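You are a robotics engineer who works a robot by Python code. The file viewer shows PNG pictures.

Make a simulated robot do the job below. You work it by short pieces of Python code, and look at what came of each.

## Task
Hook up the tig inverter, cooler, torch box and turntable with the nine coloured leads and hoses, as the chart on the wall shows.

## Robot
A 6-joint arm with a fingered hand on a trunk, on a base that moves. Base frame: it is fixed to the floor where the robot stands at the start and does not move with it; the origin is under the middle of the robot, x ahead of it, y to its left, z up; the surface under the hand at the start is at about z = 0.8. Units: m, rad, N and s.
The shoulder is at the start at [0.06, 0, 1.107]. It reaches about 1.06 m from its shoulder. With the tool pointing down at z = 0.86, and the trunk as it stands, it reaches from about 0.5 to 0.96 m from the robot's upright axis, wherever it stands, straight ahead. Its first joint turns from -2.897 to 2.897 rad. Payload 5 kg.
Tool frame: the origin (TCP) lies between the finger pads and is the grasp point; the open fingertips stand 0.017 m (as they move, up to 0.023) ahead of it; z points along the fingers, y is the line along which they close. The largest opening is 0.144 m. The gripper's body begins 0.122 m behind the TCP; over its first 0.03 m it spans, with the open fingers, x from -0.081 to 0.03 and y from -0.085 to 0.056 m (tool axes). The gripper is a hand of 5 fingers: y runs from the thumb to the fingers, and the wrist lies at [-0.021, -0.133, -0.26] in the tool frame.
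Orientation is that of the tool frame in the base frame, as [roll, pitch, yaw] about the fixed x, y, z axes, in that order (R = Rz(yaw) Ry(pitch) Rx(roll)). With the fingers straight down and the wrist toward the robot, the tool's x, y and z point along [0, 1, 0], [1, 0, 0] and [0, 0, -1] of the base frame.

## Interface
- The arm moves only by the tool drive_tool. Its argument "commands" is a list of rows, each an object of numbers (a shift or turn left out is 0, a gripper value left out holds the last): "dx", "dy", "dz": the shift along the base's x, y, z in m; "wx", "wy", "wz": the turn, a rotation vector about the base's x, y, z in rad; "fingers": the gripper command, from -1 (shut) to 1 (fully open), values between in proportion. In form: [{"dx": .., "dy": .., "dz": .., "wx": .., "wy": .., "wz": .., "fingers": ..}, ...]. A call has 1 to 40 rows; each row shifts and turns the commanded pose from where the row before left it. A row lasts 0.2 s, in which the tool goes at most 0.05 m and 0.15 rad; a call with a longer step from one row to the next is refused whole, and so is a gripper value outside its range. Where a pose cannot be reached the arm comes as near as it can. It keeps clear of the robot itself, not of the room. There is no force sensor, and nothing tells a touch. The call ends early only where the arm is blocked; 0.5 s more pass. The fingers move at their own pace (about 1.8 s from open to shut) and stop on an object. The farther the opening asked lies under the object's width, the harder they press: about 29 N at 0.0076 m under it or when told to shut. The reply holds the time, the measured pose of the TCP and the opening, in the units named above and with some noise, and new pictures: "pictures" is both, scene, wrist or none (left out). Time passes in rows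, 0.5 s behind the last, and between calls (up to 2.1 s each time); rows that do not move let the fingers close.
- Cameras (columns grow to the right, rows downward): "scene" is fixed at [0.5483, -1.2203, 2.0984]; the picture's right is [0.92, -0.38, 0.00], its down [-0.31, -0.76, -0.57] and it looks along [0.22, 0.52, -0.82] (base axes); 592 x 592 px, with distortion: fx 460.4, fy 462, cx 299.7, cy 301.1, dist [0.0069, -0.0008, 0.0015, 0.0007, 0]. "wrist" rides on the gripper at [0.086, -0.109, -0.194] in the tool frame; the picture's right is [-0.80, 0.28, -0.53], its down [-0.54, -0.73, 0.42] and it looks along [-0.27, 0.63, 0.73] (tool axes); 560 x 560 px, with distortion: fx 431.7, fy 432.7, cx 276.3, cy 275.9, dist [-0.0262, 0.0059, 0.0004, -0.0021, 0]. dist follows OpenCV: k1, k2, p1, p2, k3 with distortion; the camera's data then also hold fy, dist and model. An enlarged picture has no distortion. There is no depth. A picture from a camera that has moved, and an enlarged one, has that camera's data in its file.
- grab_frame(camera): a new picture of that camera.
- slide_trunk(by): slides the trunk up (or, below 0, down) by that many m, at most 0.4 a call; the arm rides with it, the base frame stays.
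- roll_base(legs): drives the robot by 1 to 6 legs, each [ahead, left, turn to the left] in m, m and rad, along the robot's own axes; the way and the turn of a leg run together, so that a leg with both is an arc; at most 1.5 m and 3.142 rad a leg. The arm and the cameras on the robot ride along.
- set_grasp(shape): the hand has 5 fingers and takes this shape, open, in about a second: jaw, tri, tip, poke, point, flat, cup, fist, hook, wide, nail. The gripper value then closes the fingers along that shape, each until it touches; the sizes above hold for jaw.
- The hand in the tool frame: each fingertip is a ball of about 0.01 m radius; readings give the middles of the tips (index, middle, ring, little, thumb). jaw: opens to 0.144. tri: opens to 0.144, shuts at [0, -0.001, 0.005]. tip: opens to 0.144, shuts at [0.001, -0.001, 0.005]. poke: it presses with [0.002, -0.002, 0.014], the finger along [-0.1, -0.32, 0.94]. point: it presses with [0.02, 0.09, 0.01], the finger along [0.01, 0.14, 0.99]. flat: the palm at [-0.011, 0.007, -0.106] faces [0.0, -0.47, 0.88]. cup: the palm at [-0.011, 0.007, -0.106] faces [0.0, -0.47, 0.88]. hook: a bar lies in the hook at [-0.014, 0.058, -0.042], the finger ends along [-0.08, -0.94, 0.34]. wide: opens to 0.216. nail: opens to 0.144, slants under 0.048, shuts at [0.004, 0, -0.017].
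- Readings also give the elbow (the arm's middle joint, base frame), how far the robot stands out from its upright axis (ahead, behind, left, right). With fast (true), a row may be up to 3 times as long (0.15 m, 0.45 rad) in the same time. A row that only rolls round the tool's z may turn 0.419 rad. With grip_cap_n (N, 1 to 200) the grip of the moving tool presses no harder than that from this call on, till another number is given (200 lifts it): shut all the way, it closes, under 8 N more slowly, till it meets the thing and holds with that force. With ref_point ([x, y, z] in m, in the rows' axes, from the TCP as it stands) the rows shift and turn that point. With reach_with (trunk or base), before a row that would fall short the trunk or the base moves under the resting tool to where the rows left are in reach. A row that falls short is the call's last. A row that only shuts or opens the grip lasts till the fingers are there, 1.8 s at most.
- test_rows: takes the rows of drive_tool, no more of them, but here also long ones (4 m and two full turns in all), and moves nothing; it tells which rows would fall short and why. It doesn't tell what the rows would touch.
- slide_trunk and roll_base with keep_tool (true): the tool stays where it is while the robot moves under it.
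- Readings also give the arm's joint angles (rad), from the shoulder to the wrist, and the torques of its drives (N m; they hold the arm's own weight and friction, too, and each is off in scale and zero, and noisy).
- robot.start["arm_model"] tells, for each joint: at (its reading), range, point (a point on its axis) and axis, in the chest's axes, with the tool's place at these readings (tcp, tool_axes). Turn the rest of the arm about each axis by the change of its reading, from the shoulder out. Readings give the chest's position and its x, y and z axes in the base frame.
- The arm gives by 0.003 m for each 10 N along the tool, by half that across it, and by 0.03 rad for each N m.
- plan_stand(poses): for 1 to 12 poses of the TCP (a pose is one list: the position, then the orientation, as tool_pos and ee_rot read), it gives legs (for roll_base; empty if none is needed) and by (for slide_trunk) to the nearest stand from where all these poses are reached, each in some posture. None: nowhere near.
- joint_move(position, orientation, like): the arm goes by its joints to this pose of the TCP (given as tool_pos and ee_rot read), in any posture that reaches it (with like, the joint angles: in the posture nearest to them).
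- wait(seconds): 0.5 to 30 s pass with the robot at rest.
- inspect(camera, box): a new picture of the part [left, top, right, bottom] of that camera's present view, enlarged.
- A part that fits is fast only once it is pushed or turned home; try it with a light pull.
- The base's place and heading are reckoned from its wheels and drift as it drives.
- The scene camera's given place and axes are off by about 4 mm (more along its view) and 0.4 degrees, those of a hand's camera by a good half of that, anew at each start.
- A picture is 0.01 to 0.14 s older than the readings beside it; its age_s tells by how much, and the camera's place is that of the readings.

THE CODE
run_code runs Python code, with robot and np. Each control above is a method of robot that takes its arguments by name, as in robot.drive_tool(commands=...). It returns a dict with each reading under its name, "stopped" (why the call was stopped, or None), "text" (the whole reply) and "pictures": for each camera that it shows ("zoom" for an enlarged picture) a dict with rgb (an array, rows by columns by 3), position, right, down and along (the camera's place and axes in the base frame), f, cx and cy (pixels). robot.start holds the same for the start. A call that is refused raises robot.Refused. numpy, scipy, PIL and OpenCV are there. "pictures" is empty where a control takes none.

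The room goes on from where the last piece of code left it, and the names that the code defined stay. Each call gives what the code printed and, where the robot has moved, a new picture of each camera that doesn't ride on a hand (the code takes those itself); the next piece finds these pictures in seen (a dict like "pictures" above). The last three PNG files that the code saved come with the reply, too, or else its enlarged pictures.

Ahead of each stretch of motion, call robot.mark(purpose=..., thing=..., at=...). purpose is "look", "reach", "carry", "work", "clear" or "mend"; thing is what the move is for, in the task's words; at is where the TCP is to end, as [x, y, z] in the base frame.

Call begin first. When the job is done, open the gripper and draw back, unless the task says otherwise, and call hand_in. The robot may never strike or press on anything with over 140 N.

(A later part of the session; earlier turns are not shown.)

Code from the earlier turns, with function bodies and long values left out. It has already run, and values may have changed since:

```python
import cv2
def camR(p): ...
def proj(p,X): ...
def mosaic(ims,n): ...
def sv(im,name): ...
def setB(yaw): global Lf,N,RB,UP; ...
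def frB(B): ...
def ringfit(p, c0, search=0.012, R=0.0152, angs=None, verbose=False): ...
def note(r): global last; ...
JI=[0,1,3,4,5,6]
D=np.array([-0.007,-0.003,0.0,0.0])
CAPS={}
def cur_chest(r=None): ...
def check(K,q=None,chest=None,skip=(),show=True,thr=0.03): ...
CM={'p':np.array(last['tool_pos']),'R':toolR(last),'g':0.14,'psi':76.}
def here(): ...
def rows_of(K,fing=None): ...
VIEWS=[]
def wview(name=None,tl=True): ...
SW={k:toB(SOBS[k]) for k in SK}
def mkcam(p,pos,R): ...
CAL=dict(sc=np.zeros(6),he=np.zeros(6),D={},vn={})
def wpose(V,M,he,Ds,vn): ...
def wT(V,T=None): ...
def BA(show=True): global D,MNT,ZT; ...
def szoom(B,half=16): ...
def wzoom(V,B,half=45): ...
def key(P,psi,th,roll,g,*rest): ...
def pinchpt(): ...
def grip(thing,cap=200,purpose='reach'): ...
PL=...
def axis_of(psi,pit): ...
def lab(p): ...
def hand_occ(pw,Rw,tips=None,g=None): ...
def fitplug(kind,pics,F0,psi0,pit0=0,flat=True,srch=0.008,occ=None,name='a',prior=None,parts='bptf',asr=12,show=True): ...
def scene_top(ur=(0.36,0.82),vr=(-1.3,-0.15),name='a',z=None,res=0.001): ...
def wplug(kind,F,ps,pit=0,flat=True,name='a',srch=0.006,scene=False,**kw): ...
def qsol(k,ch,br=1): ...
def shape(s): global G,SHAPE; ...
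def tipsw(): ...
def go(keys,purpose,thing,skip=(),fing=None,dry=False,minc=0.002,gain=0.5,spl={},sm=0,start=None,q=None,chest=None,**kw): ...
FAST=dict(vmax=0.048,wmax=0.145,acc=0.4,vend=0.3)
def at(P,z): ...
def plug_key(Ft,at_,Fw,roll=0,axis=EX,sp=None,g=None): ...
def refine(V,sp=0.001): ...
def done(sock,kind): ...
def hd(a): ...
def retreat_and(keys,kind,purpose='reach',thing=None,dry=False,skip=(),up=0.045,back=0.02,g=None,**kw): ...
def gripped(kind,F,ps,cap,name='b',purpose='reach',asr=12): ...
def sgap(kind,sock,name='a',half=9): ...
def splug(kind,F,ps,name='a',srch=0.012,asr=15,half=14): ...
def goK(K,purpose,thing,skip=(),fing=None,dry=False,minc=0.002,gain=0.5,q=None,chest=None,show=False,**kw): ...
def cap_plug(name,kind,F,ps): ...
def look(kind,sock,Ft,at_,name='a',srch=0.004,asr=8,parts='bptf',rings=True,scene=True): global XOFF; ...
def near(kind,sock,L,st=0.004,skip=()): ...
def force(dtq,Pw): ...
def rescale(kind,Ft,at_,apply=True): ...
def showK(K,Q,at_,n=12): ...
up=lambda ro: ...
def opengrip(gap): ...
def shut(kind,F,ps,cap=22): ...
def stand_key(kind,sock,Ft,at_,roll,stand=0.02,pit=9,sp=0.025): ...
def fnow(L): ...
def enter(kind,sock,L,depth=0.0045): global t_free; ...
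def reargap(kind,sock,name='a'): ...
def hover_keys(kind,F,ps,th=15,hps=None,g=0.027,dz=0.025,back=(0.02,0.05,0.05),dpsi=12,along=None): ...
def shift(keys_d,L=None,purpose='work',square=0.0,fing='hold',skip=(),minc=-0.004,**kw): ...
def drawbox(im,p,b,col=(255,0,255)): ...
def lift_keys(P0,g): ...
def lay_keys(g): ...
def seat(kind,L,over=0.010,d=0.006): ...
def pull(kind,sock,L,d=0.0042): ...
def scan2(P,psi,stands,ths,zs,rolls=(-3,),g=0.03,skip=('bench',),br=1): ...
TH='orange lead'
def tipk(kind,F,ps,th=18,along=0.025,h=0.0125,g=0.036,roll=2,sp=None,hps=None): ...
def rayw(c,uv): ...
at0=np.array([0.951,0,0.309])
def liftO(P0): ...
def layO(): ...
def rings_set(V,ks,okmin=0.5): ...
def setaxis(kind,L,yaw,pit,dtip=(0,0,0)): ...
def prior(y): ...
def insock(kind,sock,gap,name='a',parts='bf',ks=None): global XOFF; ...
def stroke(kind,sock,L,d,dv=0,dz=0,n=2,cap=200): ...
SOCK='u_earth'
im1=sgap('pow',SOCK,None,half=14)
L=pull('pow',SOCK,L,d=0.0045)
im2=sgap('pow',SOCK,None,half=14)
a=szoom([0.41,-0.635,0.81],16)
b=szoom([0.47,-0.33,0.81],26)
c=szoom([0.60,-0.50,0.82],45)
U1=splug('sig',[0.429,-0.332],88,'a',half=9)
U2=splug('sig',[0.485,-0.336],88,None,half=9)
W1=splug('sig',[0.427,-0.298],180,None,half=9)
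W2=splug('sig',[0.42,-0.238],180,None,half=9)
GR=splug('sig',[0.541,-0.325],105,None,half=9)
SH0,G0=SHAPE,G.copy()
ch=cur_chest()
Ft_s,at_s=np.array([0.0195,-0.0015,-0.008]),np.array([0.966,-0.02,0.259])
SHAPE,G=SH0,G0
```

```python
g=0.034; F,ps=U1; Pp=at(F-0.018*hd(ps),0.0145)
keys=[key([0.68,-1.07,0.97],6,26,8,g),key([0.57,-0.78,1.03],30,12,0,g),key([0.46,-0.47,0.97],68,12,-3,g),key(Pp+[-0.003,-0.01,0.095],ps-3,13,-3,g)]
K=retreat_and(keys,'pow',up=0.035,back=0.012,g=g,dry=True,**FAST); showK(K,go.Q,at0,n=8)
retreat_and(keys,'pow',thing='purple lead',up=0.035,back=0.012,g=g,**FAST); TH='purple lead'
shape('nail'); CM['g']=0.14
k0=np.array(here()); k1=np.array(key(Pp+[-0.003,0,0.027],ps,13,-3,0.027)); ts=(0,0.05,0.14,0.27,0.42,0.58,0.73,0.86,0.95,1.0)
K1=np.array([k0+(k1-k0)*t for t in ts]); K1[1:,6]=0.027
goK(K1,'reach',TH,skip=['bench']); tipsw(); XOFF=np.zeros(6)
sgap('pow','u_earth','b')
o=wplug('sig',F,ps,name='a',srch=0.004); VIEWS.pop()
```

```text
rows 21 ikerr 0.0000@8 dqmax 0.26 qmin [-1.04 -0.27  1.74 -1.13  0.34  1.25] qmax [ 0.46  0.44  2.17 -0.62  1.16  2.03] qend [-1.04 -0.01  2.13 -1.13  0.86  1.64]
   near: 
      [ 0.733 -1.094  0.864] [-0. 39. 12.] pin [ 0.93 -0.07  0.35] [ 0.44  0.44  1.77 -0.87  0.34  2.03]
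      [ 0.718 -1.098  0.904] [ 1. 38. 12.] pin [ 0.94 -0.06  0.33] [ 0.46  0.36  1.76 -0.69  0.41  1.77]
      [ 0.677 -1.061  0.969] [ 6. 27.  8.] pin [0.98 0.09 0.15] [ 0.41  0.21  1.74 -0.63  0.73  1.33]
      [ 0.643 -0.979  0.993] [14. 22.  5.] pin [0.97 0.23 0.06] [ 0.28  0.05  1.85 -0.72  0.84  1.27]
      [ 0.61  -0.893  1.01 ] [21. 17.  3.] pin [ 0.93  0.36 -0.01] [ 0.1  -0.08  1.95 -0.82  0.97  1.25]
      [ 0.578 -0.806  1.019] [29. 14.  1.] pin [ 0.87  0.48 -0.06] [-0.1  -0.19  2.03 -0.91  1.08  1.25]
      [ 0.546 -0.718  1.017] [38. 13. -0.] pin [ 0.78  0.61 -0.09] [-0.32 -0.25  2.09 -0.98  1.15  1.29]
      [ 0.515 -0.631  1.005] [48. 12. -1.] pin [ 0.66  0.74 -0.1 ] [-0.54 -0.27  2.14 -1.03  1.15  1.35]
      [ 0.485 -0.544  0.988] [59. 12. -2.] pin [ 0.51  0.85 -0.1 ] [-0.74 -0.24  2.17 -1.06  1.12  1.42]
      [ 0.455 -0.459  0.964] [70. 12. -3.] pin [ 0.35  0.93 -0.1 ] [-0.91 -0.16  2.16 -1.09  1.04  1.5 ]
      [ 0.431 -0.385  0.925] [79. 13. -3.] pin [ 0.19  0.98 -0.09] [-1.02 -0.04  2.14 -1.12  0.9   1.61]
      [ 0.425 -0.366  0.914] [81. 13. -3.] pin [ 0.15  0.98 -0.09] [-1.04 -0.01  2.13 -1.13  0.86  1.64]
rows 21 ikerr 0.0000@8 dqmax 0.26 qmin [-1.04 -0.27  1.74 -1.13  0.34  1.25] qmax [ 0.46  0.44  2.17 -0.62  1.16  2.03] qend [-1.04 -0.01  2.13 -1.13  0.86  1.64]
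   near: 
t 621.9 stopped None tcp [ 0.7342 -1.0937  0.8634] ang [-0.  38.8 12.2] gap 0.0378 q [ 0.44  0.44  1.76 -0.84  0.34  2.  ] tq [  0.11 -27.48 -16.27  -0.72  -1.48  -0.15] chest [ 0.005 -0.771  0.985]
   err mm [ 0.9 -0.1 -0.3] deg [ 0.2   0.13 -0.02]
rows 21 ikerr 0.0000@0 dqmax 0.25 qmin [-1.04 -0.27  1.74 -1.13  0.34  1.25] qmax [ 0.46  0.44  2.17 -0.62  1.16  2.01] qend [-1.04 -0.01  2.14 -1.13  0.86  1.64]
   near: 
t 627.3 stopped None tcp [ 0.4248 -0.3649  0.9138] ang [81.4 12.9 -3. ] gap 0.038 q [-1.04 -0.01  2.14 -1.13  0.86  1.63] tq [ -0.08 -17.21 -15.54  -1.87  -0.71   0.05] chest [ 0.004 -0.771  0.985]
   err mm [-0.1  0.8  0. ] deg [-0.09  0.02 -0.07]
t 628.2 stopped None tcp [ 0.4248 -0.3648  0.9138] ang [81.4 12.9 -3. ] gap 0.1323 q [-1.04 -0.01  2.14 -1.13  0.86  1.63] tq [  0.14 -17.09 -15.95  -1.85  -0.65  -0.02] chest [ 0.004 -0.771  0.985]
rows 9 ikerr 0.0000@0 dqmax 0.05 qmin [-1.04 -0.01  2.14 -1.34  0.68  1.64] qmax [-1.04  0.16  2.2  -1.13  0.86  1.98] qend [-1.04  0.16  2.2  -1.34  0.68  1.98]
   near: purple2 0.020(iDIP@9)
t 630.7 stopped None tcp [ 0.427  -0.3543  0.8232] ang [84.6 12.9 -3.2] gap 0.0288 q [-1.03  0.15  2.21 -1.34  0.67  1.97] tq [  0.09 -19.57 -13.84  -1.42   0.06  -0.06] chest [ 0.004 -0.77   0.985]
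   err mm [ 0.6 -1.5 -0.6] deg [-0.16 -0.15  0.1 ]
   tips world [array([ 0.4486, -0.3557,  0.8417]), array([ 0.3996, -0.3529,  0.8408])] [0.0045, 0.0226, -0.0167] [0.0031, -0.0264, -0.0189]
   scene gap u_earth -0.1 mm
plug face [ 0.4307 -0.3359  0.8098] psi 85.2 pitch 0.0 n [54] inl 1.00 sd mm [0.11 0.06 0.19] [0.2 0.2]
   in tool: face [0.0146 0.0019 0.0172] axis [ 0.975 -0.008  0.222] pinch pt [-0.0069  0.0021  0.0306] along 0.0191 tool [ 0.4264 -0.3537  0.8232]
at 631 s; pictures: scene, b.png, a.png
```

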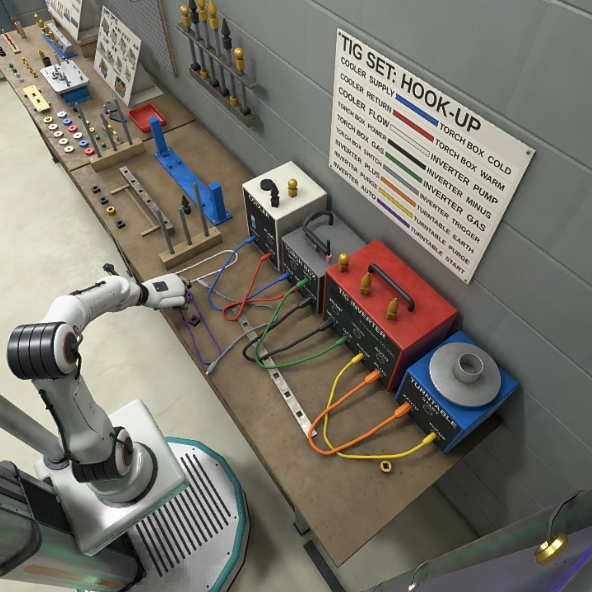

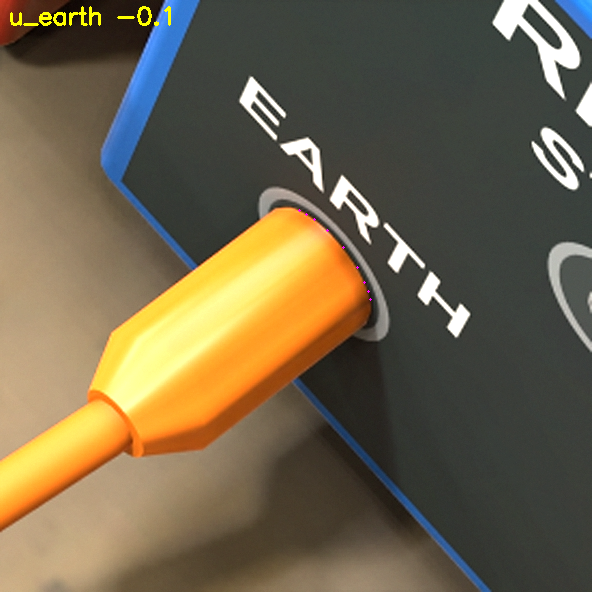

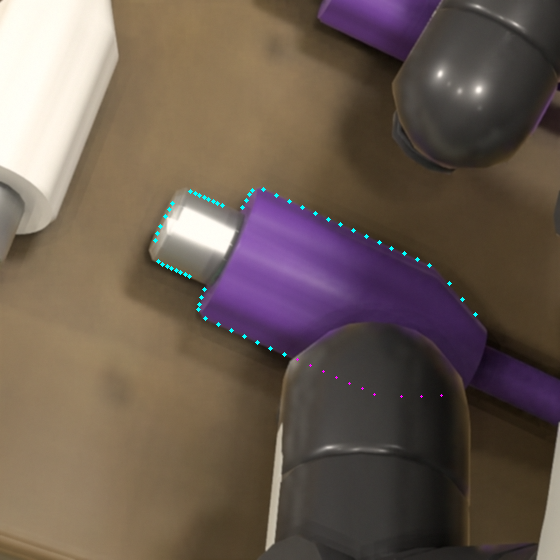

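```python
s=rescale('sig',o[3],o[4],apply=False)
o=wplug('sig',o[0],o[1],name=None,srch=0.002); VIEWS.pop()
F,ps=o[0],o[1]; lf=hd(ps+90); Pp=at(F-0.018*hd(ps),0.0145); g=0.027
keys=[key(Pp+0.0015*lf+[0,0,0.012],ps,14,-3,g,0.008),key(Pp+0.0055*lf,ps,14,-3,g,0.005)]
t0=np.array(last['joint torques'])[JI]
go(keys,'reach',TH,skip=['bench'],minc=-0.003,gain=0.3,spl=dict(acc=0.3,vend=0.1)); tipsw(); print('   touch',force(np.array(last['joint torques'])[JI]-t0,pinchpt())[0])
Ft,at_=gripped('sig',F+0.007*lf,ps,22)
```

```text
flat [ 0.4306 -0.3359  0.81  ] level [-1.   0.3  1.9] free [-1.3  0.1  2.4] pitch 2.3
   flat [ 0.4306 -0.3359  0.81  ] level [-1.   0.3  1.8] free [-1.3  0.1  2.5] pitch 2.5
   scale 1.0086
plug face [ 0.4306 -0.3359  0.81  ] psi 85.2 pitch 0.0 n [54] inl 0.98 sd mm [0.11 0.06 0.19] [0.2 0.2]
   in tool: face [0.0147 0.0018 0.0171] axis [ 0.975 -0.007  0.222] pinch pt [-0.0069  0.002   0.0305] along 0.0191 tool [ 0.4264 -0.3537  0.8232]
rows 5 ikerr 0.0000@0 dqmax 0.05 qmin [-1.03  0.16  2.2  -1.46  0.62  1.98] qmax [-1.02  0.2   2.23 -1.34  0.68  2.15] qend [-1.03  0.2   2.23 -1.46  0.62  2.15]
   near: purple2 -0.002(iDIP@5), collar 0.011(lPIP@5)
t 632.0 stopped None tcp [ 0.4244 -0.3508  0.7962] ang [85.1 14.1 -3.1] gap 0.0274 q [-1.03  0.2   2.24 -1.46  0.62  2.15] tq [ -0.07 -19.68 -13.32  -1.36   0.34  -0.07] chest [ 0.004 -0.77   0.985]
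   err mm [-0.2  1.3 -0.7] deg [ 0.11 -0.1  -0.02]
   tips world [array([ 0.447 , -0.3541,  0.8136]), array([ 0.3987, -0.3505,  0.8132])] [0.0026, 0.0237, -0.016] [0.0026, -0.0247, -0.0183]
   touch [ 1.1  1.7 -1.2]
t 633.9 stopped None tcp [ 0.424  -0.351   0.7968] ang [85.1 14.1 -3.1] gap 0.0148 q [-1.03  0.2   2.24 -1.46  0.62  2.15] tq [ -0.25 -19.68 -13.7   -1.2    0.54  -0.1 ] chest [ 0.004 -0.77   0.985]
   tips [0.0037, 0.0189, -0.017] [0.0033, -0.013, -0.0191]
   tips world [array([ 0.4419, -0.3531,  0.8152]), array([ 0.41  , -0.3512,  0.8154])] [0.0037, 0.0189, -0.017] [0.0033, -0.013, -0.0191]
plug face [ 0.4261 -0.3341  0.8101] psi 87.1 pitch 0.0 n [51] inl 0.94 sd mm [0.12 0.06 0.19] [0.2 0.2]
   in tool: face [ 0.0196  0.0019 -0.009 ] axis [ 0.97  -0.034  0.242] pinch pt [-0.001   0.0025  0.0042] along 0.0182 tool [ 0.4235 -0.3508  0.7965]
at 634 s; pictures: scene, b.png
```

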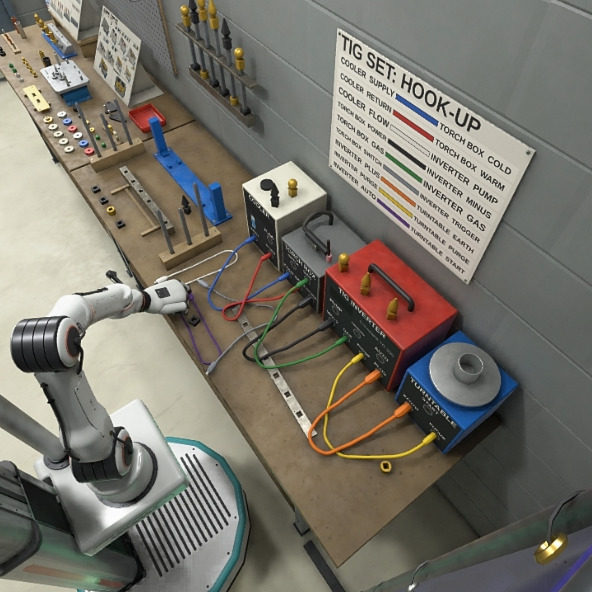

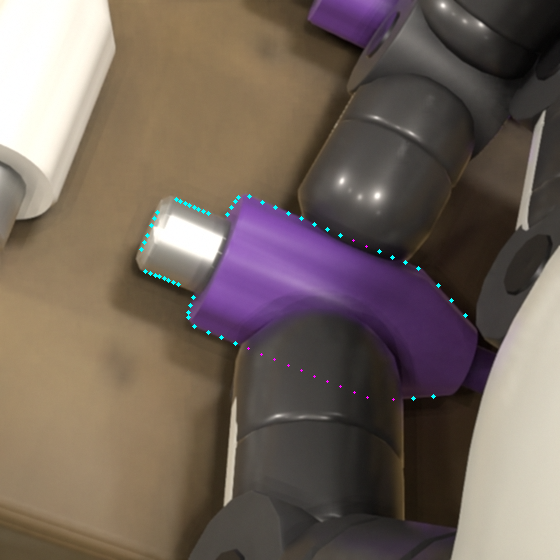

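```python
for k_ in PL['sig']: PL['sig'][k_]*=s
g=CM['g']; P=pinchpt()
go([key(P+[0.0,0,0.035],85,15,-3,g,0.02),key([0.455,-0.36,0.96],82,18,-2,g),key([0.52,-0.385,1.09],76,22,0,g)],'carry',TH,fing='hold',skip=['bench','purple2'],spl=dict(acc=0.3,vend=0.15)); tipsw()
a=szoom([0.47,-0.50,0.86],60); V=wview(tl=False); VIEWS.pop(); sv(mosaic([a['rgb'],V['w']['rgb']],2),'a')
```

```text
rows 10 ikerr 0.0000@5 dqmax 0.15 qmin [-1.03 -0.06  1.81 -1.46  0.62  1.18] qmax [-0.8   0.2   2.23 -0.79  0.95  2.15] qend [-0.8  -0.06  1.81 -0.79  0.95  1.18]
   near: collar 0.011(lPIP@0)
t 636.4 stopped None tcp [ 0.5215 -0.3817  1.0735] ang [76.1 21.7 -0.1] gap 0.0147 q [-0.8  -0.06  1.8  -0.78  0.96  1.16] tq [ -0.76 -17.98 -18.11  -1.63  -1.98  -0.05] chest [ 0.004 -0.771  0.985]
   err mm [ 0.6 -0.4  0.9] deg [-0.35 -0.    0.13]
   tips world [array([ 0.5392, -0.389 ,  1.0907]), array([ 0.5079, -0.3825,  1.0925])] [0.0037, 0.0189, -0.017] [0.0033, -0.013, -0.0191]
at 637 s; pictures: scene, a.png
```

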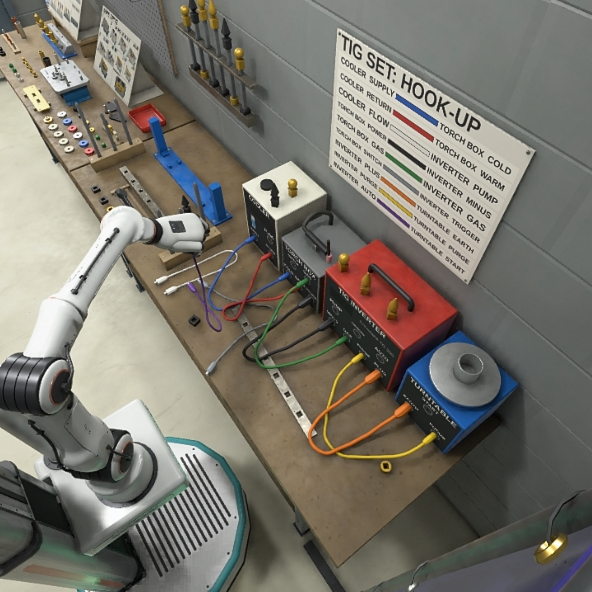

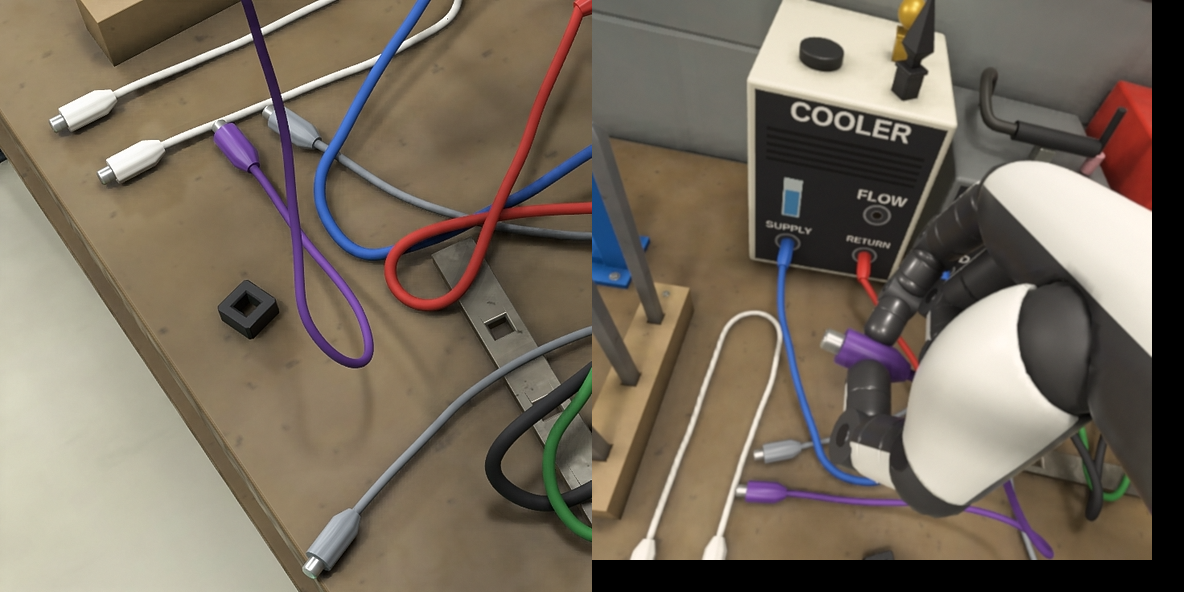

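```python
SOCK='u_start'; RO=10; at0=np.array([0.97,0,0.242]); CAPS.pop('purple2')
keysA=[key([0.515,-0.37,1.26],55,42,0,g),key([0.51,-0.385,1.44],22,64,0,g),key([0.48,-0.56,1.49],-14,72,0,g,0.035),key([0.455,-0.765,1.43],-42,72,0,g,0.025),key([0.45,-0.90,1.29],-55,66,0,g,0.035),key([0.475,-1.03,1.17],-52,50,0,g,0.035),key([0.565,-1.12,1.06],-30,35,4,g,0.035),key([0.67,-1.145,0.98],-7,27,9,g,0.03)]
ks=stand_key('sig',SOCK,Ft,at_,RO,stand=0.028,pit=13,sp=0.018)
K=go(keysA+[ks],'carry',TH,fing='hold',dry=True,spl=dict(acc=0.3,vend=0.12,wmax=0.14)); showK(K,go.Q,at0,n=24)
print(robot.test_rows(commands=rows_of(K,'hold')[:40])['text'][:200])
```

```text
rows 49 ikerr 0.1350@24 dqmax 0.36 qmin [-1.16 -0.2   0.97 -2.86  0.76  1.01] qmax [ 0.48  0.5   1.92 -0.61  2.86  2.27] qend [ 0.48  0.5   1.45 -0.61  0.76  1.35]
   near: 
      [ 0.521 -0.382  1.073] [76. 22. -0.] pin [0.24 0.96 0.14] [-0.8  -0.06  1.8  -0.79  0.96  1.17]
      [ 0.521 -0.377  1.116] [71. 27. -0.] pin [0.32 0.92 0.22] [-0.82 -0.08  1.75 -0.84  1.03  1.28]
      [ 0.521 -0.368  1.2  ] [60. 37. -0.] pin [0.46 0.8  0.39] [-0.9  -0.11  1.64 -0.99  1.18  1.51]
      [ 0.521 -0.367  1.284] [48. 47. -0.] pin [0.57 0.62 0.54] [-1.   -0.08  1.49 -1.24  1.4   1.72]
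      [ 0.522 -0.374  1.359] [35. 56.  0.] pin [0.62 0.42 0.66] [-1.09  0.01  1.28 -1.53  1.69  1.83]
      [ 0.52  -0.401  1.416] [21. 63.  0.] pin [0.62 0.24 0.75] [-1.15  0.11  1.09 -1.85  2.    1.8 ]
      [ 0.513 -0.447  1.447] [ 9. 67.  0.] pin [0.6 0.1 0.8] [-1.16  0.17  0.98 -2.13  2.26  1.7 ]
      [ 0.504 -0.51   1.464] [-3. 70.  0.] pin [ 0.57 -0.03  0.82] [-1.12  0.17  0.97 -2.43  2.53  1.54]
      [ 0.495 -0.572  1.468] [-14.  71.   0.] pin [ 0.53 -0.13  0.84] [-1.06  0.14  1.02 -2.71  2.79  1.36]
      [ 0.488 -0.621  1.463] [-21.  72.   0.] pin [ 0.5  -0.19  0.85] [-1.    0.09  1.09 -2.86  2.86  1.17]
      [ 0.481 -0.669  1.452] [-28.  72.   0.] pin [ 0.47 -0.25  0.85] [-0.93  0.04  1.2  -2.86  2.86  1.07]
      [ 0.475 -0.716  1.437] [-34.  72.   0.] pin [ 0.44 -0.3   0.85] [-0.84 -0.02  1.3  -2.86  2.86  1.01]
      [ 0.47  -0.761  1.416] [-40.  71.   0.] pin [ 0.42 -0.34  0.84] [-0.75 -0.06  1.39 -2.86  2.86  1.04]
      [ 0.465 -0.815  1.378] [-46.  70.   0.] pin [ 0.39 -0.4   0.83] [-0.63 -0.1   1.51 -2.86  2.86  1.2 ]
      [ 0.462 -0.864  1.33 ] [-50.  68.   0.] pin [ 0.37 -0.45  0.81] [-0.49 -0.16  1.67 -2.54  2.84  1.71]
      [ 0.462 -0.913  1.28 ] [-53.  65.   0.] pin [ 0.38 -0.51  0.77] [-0.36 -0.19  1.77 -2.21  2.54  2.01]
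      [ 0.468 -0.962  1.231] [-54.  60.   0.] pin [ 0.41 -0.56  0.71] [-0.21 -0.2   1.85 -1.94  2.26  2.18]
      [ 0.479 -1.011  1.183] [-52.  53.   0.] pin [ 0.47 -0.61  0.63] [-0.04 -0.19  1.9  -1.71  1.98  2.26]
      [ 0.503 -1.054  1.134] [-47.  47.   1.] pin [ 0.57 -0.62  0.54] [ 0.11 -0.15  1.92 -1.51  1.68  2.26]
      [ 0.538 -1.091  1.087] [-38.  41.   2.] pin [ 0.69 -0.57  0.45] [ 0.26 -0.08  1.9  -1.32  1.38  2.18]
      [ 0.58  -1.119  1.042] [-29.  35.   4.] pin [ 0.81 -0.47  0.36] [ 0.37  0.04  1.84 -1.14  1.12  2.02]
      [ 0.622 -1.133  1.005] [-19.  31.   6.] pin [ 0.89 -0.34  0.29] [ 0.44  0.16  1.75 -0.96  0.95  1.82]
      [ 0.666 -1.14   0.971] [-9. 28.  8.] pin [ 0.95 -0.19  0.24] [ 0.48  0.3   1.63 -0.78  0.85  1.56]
      [ 0.696 -1.141  0.948] [-4. 27.  9.] pin [ 0.97 -0.11  0.22] [ 0.48  0.39  1.54 -0.69  0.8   1.44]
      [ 0.725 -1.139  0.926] [-1. 27. 10.] pin [ 0.97 -0.05  0.22] [ 0.48  0.47  1.47 -0.63  0.77  1.37]
      [ 0.734 -1.139  0.919] [ 0. 27. 10.] pin [ 0.97 -0.03  0.22] [ 0.48  0.5   1.45 -0.61  0.76  1.35]
would fall short: row 18, 19, 20, 21, 23 (row 18: joint 5 at its end (1 is at the shoulder); short by 0.024 m and 0.07 rad; another posture of the arm reaches the last pose; with reach_with the robot
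at 637 s; pictures: scene
```

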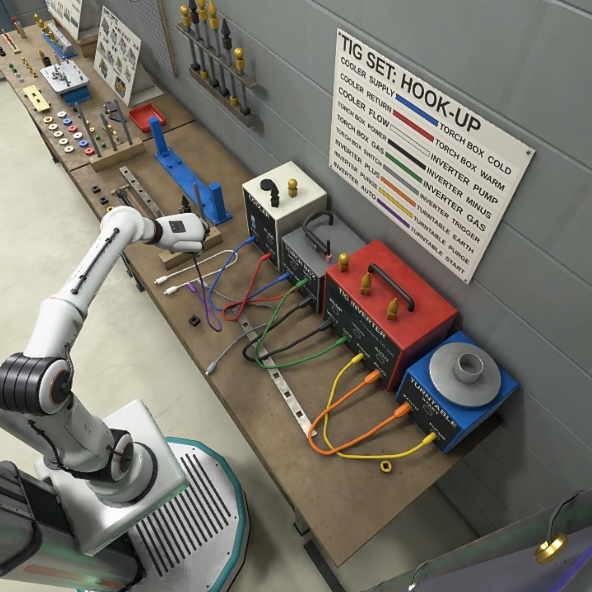

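```python
keysA=[key([0.515,-0.37,1.26],66,40,0,g),key([0.51,-0.385,1.44],54,58,0,g),key([0.48,-0.56,1.49],36,62,0,g,0.035),key([0.455,-0.765,1.43],14,58,0,g,0.025),key([0.455,-0.90,1.29],-8,48,0,g,0.035),key([0.48,-1.03,1.17],-28,38,0,g,0.035),key([0.565,-1.12,1.06],-24,30,4,g,0.035),key([0.67,-1.145,0.98],-7,27,9,g,0.03)]
K=go(keysA+[ks],'carry',TH,fing='hold',dry=True,spl=dict(acc=0.3,vend=0.12,wmax=0.14)); showK(K,go.Q,at0,n=24)
print(robot.test_rows(commands=rows_of(K,'hold')[:40])['text'][:200])
```

```text
rows 48 ikerr 0.0000@42 dqmax 0.08 qmin [-0.93 -0.63  1.31 -1.43  0.76  1.17] qmax [ 0.48  0.5   1.98 -0.61  1.65  1.86] qend [ 0.48  0.5   1.45 -0.61  0.76  1.35]
   near: 
      [ 0.521 -0.382  1.073] [76. 22. -0.] pin [0.24 0.96 0.14] [-0.8  -0.06  1.8  -0.79  0.96  1.17]
      [ 0.521 -0.377  1.115] [74. 26. -0.] pin [0.28 0.94 0.21] [-0.81 -0.09  1.76 -0.78  1.    1.21]
      [ 0.519 -0.368  1.198] [69. 35. -0.] pin [0.34 0.87 0.36] [-0.83 -0.13  1.65 -0.81  1.07  1.3 ]
      [ 0.519 -0.366  1.284] [63. 44. -0.] pin [0.39 0.78 0.5 ] [-0.87 -0.15  1.53 -0.89  1.15  1.41]
      [ 0.518 -0.373  1.37 ] [58. 52.  0.] pin [0.42 0.66 0.62] [-0.91 -0.14  1.38 -1.01  1.25  1.52]
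      [ 0.512 -0.415  1.431] [50. 58.  0.] pin [0.46 0.55 0.7 ] [-0.93 -0.18  1.31 -1.15  1.36  1.59]
      [ 0.503 -0.477  1.457] [44. 60.  0.] pin [0.5  0.48 0.72] [-0.92 -0.26  1.33 -1.26  1.46  1.61]
      [ 0.493 -0.543  1.466] [37. 61.  0.] pin [0.54 0.41 0.73] [-0.88 -0.35  1.38 -1.35  1.55  1.61]
      [ 0.487 -0.592  1.464] [32. 61.  0.] pin [0.58 0.36 0.73] [-0.84 -0.41  1.43 -1.4   1.6   1.6 ]
      [ 0.482 -0.64   1.454] [27. 60.  0.] pin [0.62 0.31 0.72] [-0.78 -0.47  1.5  -1.42  1.64  1.59]
      [ 0.476 -0.686  1.44 ] [22. 59.  0.] pin [0.65 0.26 0.71] [-0.7  -0.53  1.56 -1.43  1.65  1.59]
      [ 0.472 -0.731  1.421] [17. 58.  0.] pin [0.69 0.21 0.7 ] [-0.6  -0.57  1.63 -1.41  1.65  1.59]
      [ 0.469 -0.781  1.391] [10. 56.  0.] pin [0.73 0.13 0.67] [-0.47 -0.61  1.71 -1.39  1.63  1.59]
      [ 0.467 -0.833  1.346] [ 3. 53.  0.] pin [0.78 0.04 0.63] [-0.33 -0.63  1.81 -1.37  1.6   1.63]
      [ 0.468 -0.881  1.297] [-5. 49.  0.] pin [ 0.81 -0.07  0.58] [-0.2  -0.62  1.9  -1.34  1.57  1.67]
      [ 0.472 -0.931  1.25 ] [-12.  46.   0.] pin [ 0.83 -0.18  0.53] [-0.06 -0.57  1.96 -1.32  1.53  1.73]
      [ 0.479 -0.981  1.203] [-20.  42.   0.] pin [ 0.83 -0.3   0.47] [ 0.07 -0.47  1.98 -1.3   1.49  1.79]
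      [ 0.494 -1.028  1.156] [-25.  38.   0.] pin [ 0.82 -0.39  0.41] [ 0.19 -0.34  1.96 -1.26  1.42  1.85]
      [ 0.522 -1.069  1.109] [-26.  35.   2.] pin [ 0.83 -0.42  0.35] [ 0.29 -0.19  1.92 -1.18  1.3   1.86]
      [ 0.558 -1.104  1.063] [-24.  32.   3.] pin [ 0.86 -0.41  0.3 ] [ 0.38 -0.04  1.85 -1.08  1.16  1.82]
      [ 0.6   -1.126  1.022] [-19.  29.   5.] pin [ 0.9  -0.34  0.26] [ 0.43  0.1   1.77 -0.97  1.02  1.74]
      [ 0.645 -1.137  0.987] [-12.  28.   8.] pin [ 0.94 -0.23  0.24] [ 0.47  0.23  1.67 -0.83  0.9   1.61]
      [ 0.683 -1.141  0.958] [-6. 27.  9.] pin [ 0.96 -0.14  0.22] [ 0.48  0.35  1.58 -0.72  0.82  1.48]
      [ 0.711 -1.14   0.937] [-3. 27. 10.] pin [ 0.97 -0.08  0.22] [ 0.48  0.43  1.51 -0.66  0.78  1.41]
      [ 0.734 -1.139  0.919] [ 0. 27. 10.] pin [ 0.97 -0.03  0.22] [ 0.48  0.5   1.45 -0.61  0.76  1.35]
      [ 0.734 -1.139  0.919] [ 0. 27. 10.] pin [ 0.97 -0.03  0.22] [ 0.48  0.5   1.45 -0.61  0.76  1.35]
would fall short: row 24, 25, 26, 27, 28, 29, 30, 31, 32, 33, 34, 35, 36, 37, 38, 39, 40 (row 24: the arm would meet the robot's body; short by 0.02 m and 0.035 rad; another posture of the arm reaches
at 637 s; pictures: scene
```

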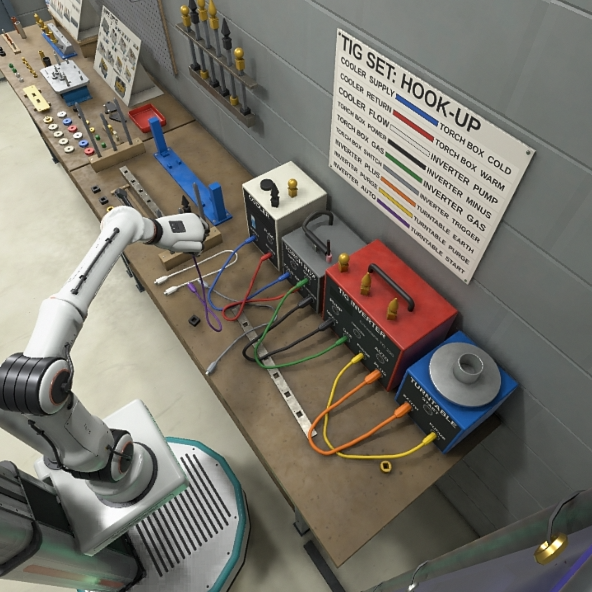

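```python
keysA=[key([0.515,-0.37,1.26],66,36,0,g),key([0.51,-0.385,1.43],50,48,0,g),key([0.485,-0.56,1.47],20,44,0,g,0.035),key([0.46,-0.765,1.42],-14,36,0,g,0.025),key([0.46,-0.90,1.285],-36,32,0,g,0.035),key([0.485,-1.03,1.165],-42,29,0,g,0.035),key([0.565,-1.12,1.06],-28,27,4,g,0.035),key([0.67,-1.145,0.98],-7,27,9,g,0.03)]
K=go(keysA+[ks],'carry',TH,fing='hold',dry=True,spl=dict(acc=0.3,vend=0.12,wmax=0.14)); showK(K,go.Q,at0,n=16)
print(robot.test_rows(commands=rows_of(K,'hold')[:40])['text'][:200])
```

```text
rows 47 ikerr 0.0000@8 dqmax 0.15 qmin [-0.98 -0.2   0.93 -2.18  0.76  0.9 ] qmax [ 0.48  0.5   1.8  -0.61  2.72  1.79] qend [ 0.48  0.5   1.45 -0.61  0.76  1.35]
   near: 
      [ 0.521 -0.382  1.073] [76. 22. -0.] pin [0.24 0.96 0.14] [-0.8  -0.06  1.8  -0.79  0.96  1.17]
      [ 0.52  -0.372  1.156] [71. 29. -0.] pin [0.31 0.92 0.25] [-0.82 -0.09  1.68 -0.81  1.08  1.21]
      [ 0.518 -0.367  1.286] [62. 39. -0.] pin [0.43 0.8  0.42] [-0.89 -0.09  1.42 -0.95  1.31  1.32]
      [ 0.514 -0.399  1.403] [48. 46.  0.] pin [0.57 0.62 0.53] [-0.97 -0.01  1.08 -1.26  1.68  1.35]
      [ 0.502 -0.493  1.441] [31. 45.  0.] pin [0.73 0.43 0.52] [-0.97  0.01  0.95 -1.62  2.08  1.22]
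      [ 0.491 -0.582  1.444] [16. 43.  0.] pin [0.84 0.24 0.48] [-0.91 -0.02  0.93 -1.9   2.38  1.07]
      [ 0.482 -0.654  1.432] [ 4. 40.  0.] pin [0.89 0.07 0.44] [-0.81 -0.05  0.98 -2.07  2.57  0.96]
      [ 0.474 -0.724  1.411] [-7. 38.  0.] pin [ 0.91 -0.11  0.4 ] [-0.67 -0.1   1.07 -2.18  2.71  0.9 ]
      [ 0.468 -0.8    1.367] [-19.  35.   0.] pin [ 0.88 -0.31  0.36] [-0.48 -0.15  1.23 -2.1   2.68  1.01]
      [ 0.467 -0.876  1.297] [-31.  33.   0.] pin [ 0.81 -0.49  0.32] [-0.27 -0.2   1.45 -1.85  2.47  1.31]
      [ 0.474 -0.95   1.226] [-38.  31.   0.] pin [ 0.75 -0.59  0.29] [-0.05 -0.19  1.61 -1.6   2.19  1.56]
      [ 0.493 -1.024  1.155] [-40.  29.   0.] pin [ 0.74 -0.62  0.26] [ 0.14 -0.12  1.71 -1.39  1.87  1.72]
      [ 0.537 -1.086  1.086] [-34.  28.   2.] pin [ 0.8  -0.55  0.24] [ 0.3  -0.01  1.75 -1.19  1.49  1.79]
      [ 0.598 -1.126  1.023] [-22.  27.   5.] pin [ 0.89 -0.39  0.22] [ 0.42  0.13  1.71 -1.    1.13  1.73]
      [ 0.667 -1.14   0.97 ] [-9. 27.  8.] pin [ 0.96 -0.19  0.22] [ 0.48  0.3   1.61 -0.77  0.87  1.53]
      [ 0.711 -1.14   0.937] [-3. 27. 10.] pin [ 0.97 -0.08  0.22] [ 0.48  0.43  1.51 -0.66  0.78  1.41]
      [ 0.734 -1.139  0.919] [ 0. 27. 10.] pin [ 0.97 -0.03  0.22] [ 0.48  0.5   1.45 -0.61  0.76  1.35]
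every row is in reach
fingertips at the last pose, as now bent (base frame): [[0.861, -0.982, 1.019], [0.818, -0.962, 1.073], [0.793, -0.957, 1.07], [0.775, -0.955, 1.07], [0.862, -0.951, 1.025]]
at 637 s; pictures: scene
```

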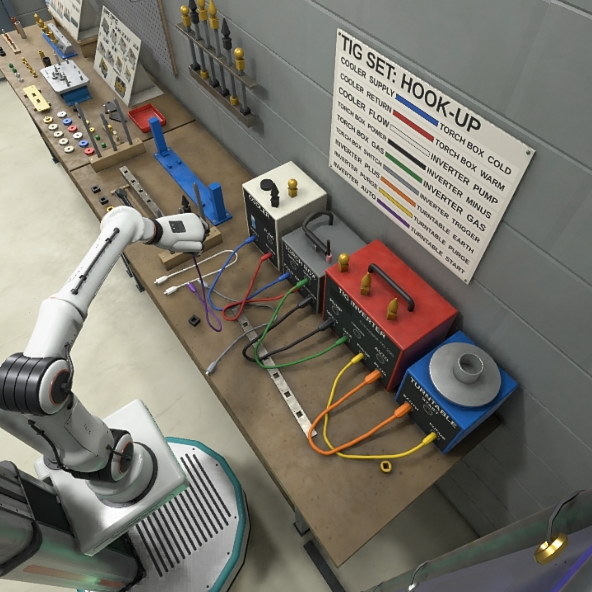

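```python
keysA=[key([0.53,-0.355,1.26],66,36,0,g),key([0.535,-0.355,1.43],50,48,0,g),key([0.52,-0.55,1.47],20,46,0,g,0.035),key([0.505,-0.765,1.41],-14,38,0,g,0.022),key([0.50,-0.91,1.275],-36,32,0,g,0.033),key([0.51,-1.04,1.16],-40,29,0,g,0.035)]
go(keysA,'carry',TH,fing='hold',spl=dict(acc=0.3,vend=0.2,wmax=0.14)); tipsw()
T=scene_top((0.3,0.9),(-1.35,-0.2),'a')
```

```text
rows 37 ikerr 0.0000@7 dqmax 0.14 qmin [-0.96 -0.11  0.86 -1.99  0.96  1.09] qmax [ 0.18  0.12  1.8  -0.79  2.52  1.74] qend [ 0.18 -0.05  1.67 -1.37  1.81  1.74]
   near: 
t 644.7 stopped None tcp [ 0.5143 -1.0447  1.1429] ang [-39.9  29.2  -0.1] gap 0.0137 q [ 0.18 -0.05  1.67 -1.37  1.81  1.74] tq [ -0.42 -15.64 -15.94  -2.99  -1.26  -0.09] chest [ 0.004 -0.772  0.983]
   err mm [-0.2 -0.9 -0.3] deg [-0.24 -0.09  0.07]
   tips world [array([ 0.5   , -1.0556,  1.1603]), array([ 0.5177, -1.0306,  1.1612])] [0.005, 0.0176, -0.0171] [0.0033, -0.013, -0.0191]
at 645 s; pictures: scene, a.png
```

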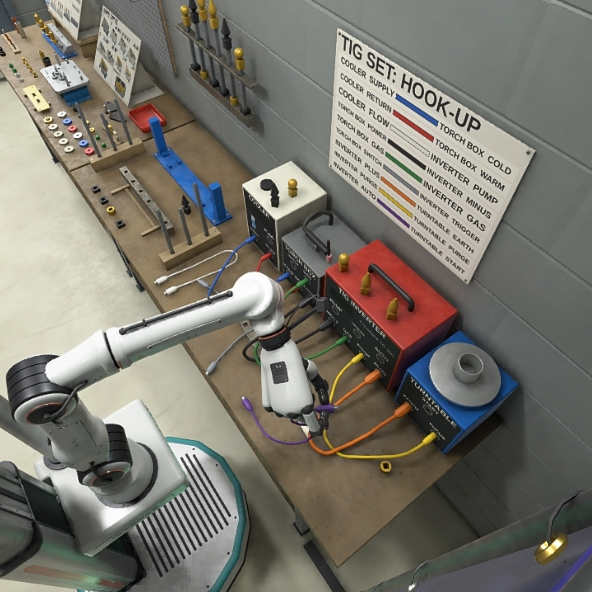

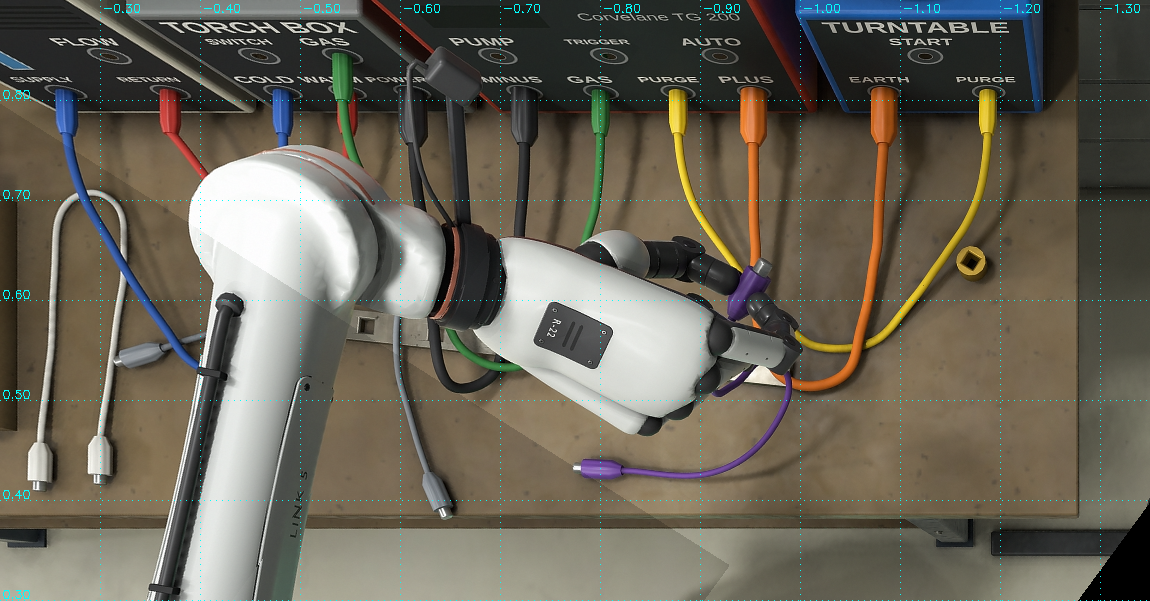

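```python
ks=stand_key('sig',SOCK,Ft,at_,RO,stand=0.022,pit=15,sp=0.018)
go([key([0.58,-1.115,1.06],-26,28,4,g,0.035),key([0.675,-1.143,0.98],-7,29,9,g,0.03),ks],'carry',TH,fing='hold',spl=dict(acc=0.3,vend=0.12,wmax=0.14)); tipsw()
L=look('sig',SOCK,Ft,at_,srch=0.005,asr=18)
```

```text
rows 14 ikerr 0.0000@8 dqmax 0.14 qmin [ 0.18 -0.05  1.46 -1.37  0.71  1.39] qmax [ 0.48  0.5   1.72 -0.6   1.82  1.79] qend [ 0.48  0.5   1.46 -0.6   0.71  1.39]
   near: 
t 649.0 stopped None tcp [ 0.7402 -1.1383  0.9178] ang [ 0.5 29.1 10.1] gap 0.0136 q [ 0.48  0.5   1.46 -0.6   0.7   1.4 ] tq [ -0.25 -30.09 -17.52  -1.04  -1.86  -0.09] chest [ 0.004 -0.771  0.984]
   err mm [-0.5  0.4 -0.7] deg [-0.08 -0.18 -0.26]
   tips world [array([ 0.7364, -1.1587,  0.9318]), array([ 0.7337, -1.1288,  0.9381])] [0.005, 0.0176, -0.0171] [0.0033, -0.013, -0.0191]
plug face [ 0.7539 -1.1433  0.9357] psi -0.5 pitch 18.2 n [51, 36] inl 0.92 sd mm [0.06 0.05 0.15] [0.2 0.5]
   tip-socket mm [-21.9   0.1   4. ] face gap 31.1 | in tool [ 0.0203  0.0015 -0.0091] [ 0.981 -0.039  0.19 ] th 10.9 e 5.0 along 18.5 | tool-cmd [ 0.1 -0.3  0.2]
at 649 s; pictures: scene, a.png
```

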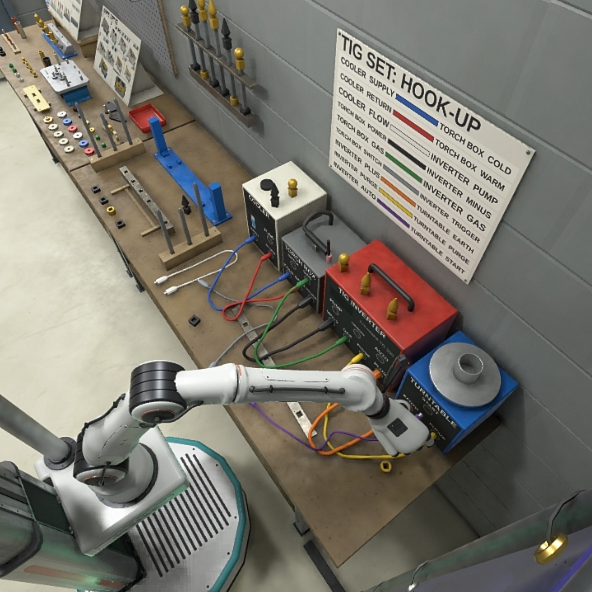

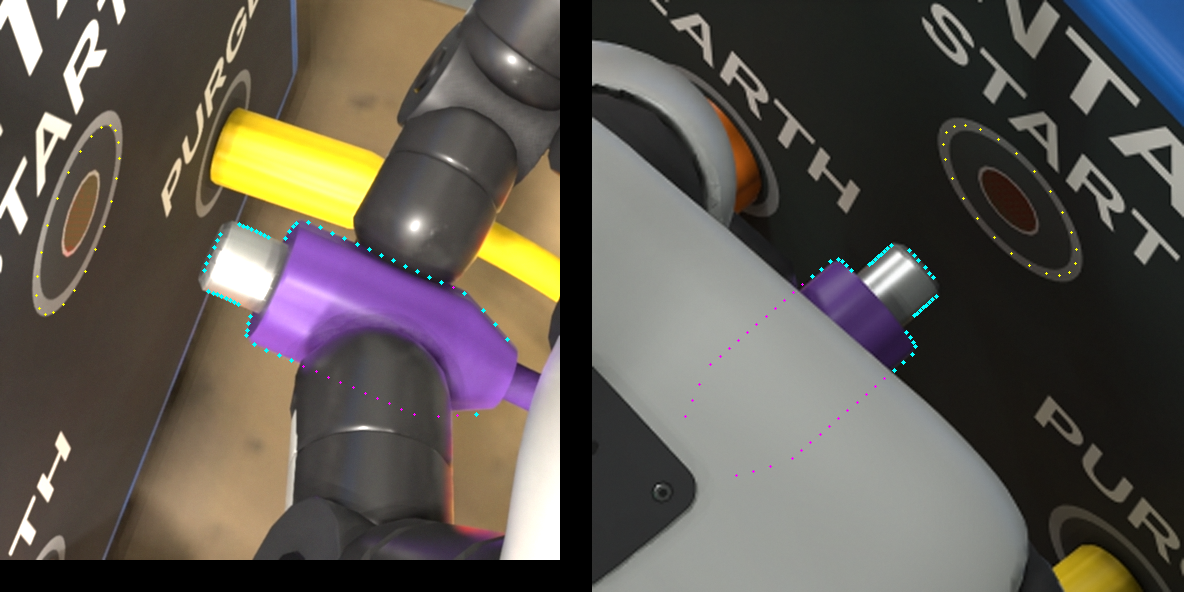

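```python
def ringoff(ks,okmin=0.4,sdmax=0.6,sp=0.002,nmin=1,show=True):
    global XOFF
    V=wview(tl=False); i=len(VIEWS)-1; CAL['vn'][i]=XOFF; V['rings']={}; cw=wT(V,[V['w']])[0]
    for k in ks:
        dist=np.linalg.norm(SW[k]-cw['position']); u_,v_=proj(cw,SW[k])
        if not(15<u_<545 and 15<v_<545) or SW[k][0]-cw['position'][0]<0.008: continue
        p=wzoom(V,SW[k],int(max(30,432*0.028/dist))); po=mkcam(p,frB(p['position']),RB@camR(p))
        try: c,r,okf,sd,sc=ringfit(po,SW[k],search=0.011)
        except Exception: continue
        good=okf>okmin and sd<sdmax and abs(r-0.0147)<0.0006
        if show: print('     ',k,((c-SW[k])*1000).round(1),round(r,4),round(okf,2),round(sd,2),good)
        if good: V['rings'][k]=proj(cw,c)
    if len(V['rings'])>=nmin: XOFF=refine(V,sp=sp)
    VIEWS.pop(); CAL['vn'].pop(i,None); ringoff.V=V; return V
def lookr(kind,sock,Ft,at_,ks,name='a',scene=True,hold=False,srch=0.002,asr=4):
    # rings and plug from one and the same reading; hold: depth and pitch in the hand are kept from before
    m=PL[kind]; S=SW[sock]; V=ringoff(ks,sdmax=0.25); VIEWS.append(V); i=len(VIEWS)-1; CAL['vn'][i]=XOFF
    pw,Rw,pc,_=wpose(V,MNT,CAL['he'],D,XOFF); F=pw+Rw@Ft; a=Rw@at_
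    pics=[wzoom(V,F,int(432*0.042/np.linalg.norm(F-pc)))]+([szoom(F+0.004*a,13)] if scene else [])
    tips=np.array(last['fingertips']); ym=(tips[0][1]+tips[4][1])/2
    def prior(y):
        aa=Rw.T@axis_of(y[3],y[4]); f=Rw.T@(y[:3]-pw); cc=f-aa*np.dot(f-G,aa)
        return [(cc[1]-ym)/0.0015]+([(f[2]-Ft[2])/0.00005,(aa[2]-at_[2])/0.002] if hold else [])
    F,ps,pit=fitplug(kind,pics,F,np.degrees(np.arctan2(a[1],a[0])),np.degrees(np.arcsin(a[2])),flat=False,srch=srch,asr=asr,occ=hand_occ(pw,Rw),name=None,prior=prior)
    ims=fitplug.ims; t=np.linspace(0,2*np.pi,24)[:,None]
    for im,p in zip(ims,pics):
        for u,v in proj(p,S+0.0147*(np.cos(t)*[0,1,0]+np.sin(t)*[0,0,1])): cv2.circle(im,(int(round(u)),int(round(v))),1,(255,255,0),-1)
    if name: sv(mosaic(ims,len(ims)),name)
    a=axis_of(np.radians(ps),np.radians(pit)); tip=F+m['Lp']*a; Ft2=Rw.T@(F-pw); at2=Rw.T@a; cc=Ft2-at2*np.dot(Ft2-G,at2)-G
    print('   tip-socket mm',((tip-S)*1000).round(1),'| in tool',Ft2.round(4),at2.round(3),'th %.1f e %.1f along %.1f'%(np.degrees(np.arctan2(at2[2],at2[0])),np.hypot(cc[0],cc[2])*1000,np.dot(Ft2-G,at2)*1000),'| tool-cmd',((pw-np.array(here()[:3]))*1000).round(1))
    VIEWS.pop(); CAL['vn'].pop(i,None)
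    return dict(F=F,a=a,tip=tip,Ft=Ft2,at=at2,pw=pw,Rw=Rw)
KS=['u_start','u_purge','u_earth']
L=lookr('sig',SOCK,L['Ft'],L['at'],KS,name='b')
AXT=axis_of(0,np.radians(12)); L=near('sig',SOCK,L,st=0.0045)
L=lookr('sig',SOCK,L['Ft'],L['at'],KS,scene=False,hold=True)
```

```text
u_start [ 0.  -0.5  1.5] 0.0147 1.0 0.03 True
      u_purge [ 0.  -0.4  1.9] 0.0147 0.76 0.03 True
      u_earth [ 0.  -0.9  1.9] 0.0148 0.6 0.1 True
   rings ['u_start', 'u_purge', 'u_earth'] shift [-0.4  1.  -0.2] res 0.3
plug face [ 0.7543 -1.143   0.9341] psi -1.6 pitch 14.9 n [50, 36] inl 0.91 sd mm [0.06 0.05 0.15] [0.3 0.5]
   tip-socket mm [-21.3   0.3   1.9] | in tool [ 0.0204  0.0023 -0.0077] [ 0.97  -0.01   0.242] th 14.0 e 5.4 along 19.3 | tool-cmd [-0.3  0.6  0. ]
rows 3 ikerr 0.0000@0 dqmax 0.05 qmin [ 0.46  0.5   1.35 -0.61  0.7   1.3 ] qmax [ 0.48  0.56  1.47 -0.61  0.8   1.4 ] qend [ 0.46  0.56  1.35 -0.61  0.8   1.3 ]
   near: turn 0.022(itip@3)
t 650.0 stopped None tcp [ 0.7565 -1.1392  0.9168] ang [ 1.5 25.9 10.2] gap 0.0136 q [ 0.47  0.56  1.35 -0.6   0.8   1.29] tq [  0.44 -32.   -17.67  -1.14  -1.82  -0.08] chest [ 0.005 -0.772  0.984]
   err mm [ 0.2  0.4 -0.7] deg [ 0.3   0.08 -0.03]
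   by kinematics: tip-socket [-3.9  1.4 -0.5] gap 13.4 axis [ 0.1 11.8]
      u_start [0.  1.3 2.6] 0.0146 1.0 0.04 True
      u_purge [0.  1.5 2.2] 0.0147 0.68 0.06 True
      u_earth [0.  0.9 3.2] 0.0147 0.61 0.14 True
   rings ['u_start', 'u_purge', 'u_earth'] shift [-0.7  0.3 -0.8] res 0.4
plug face [ 0.7713 -1.1427  0.9317] psi 0.1 pitch 11.9 n [51] inl 0.84 sd mm [0.05 0.05 0.06] [0.2 0.1]
   tip-socket mm [-4.2  0.8 -1. ] | in tool [ 0.0204  0.0023 -0.0077] [ 0.97  -0.01   0.242] th 14.0 e 5.4 along 19.3 | tool-cmd [-0.1  1.5 -1. ]
at 650 s; pictures: scene, b.png, a.png
```

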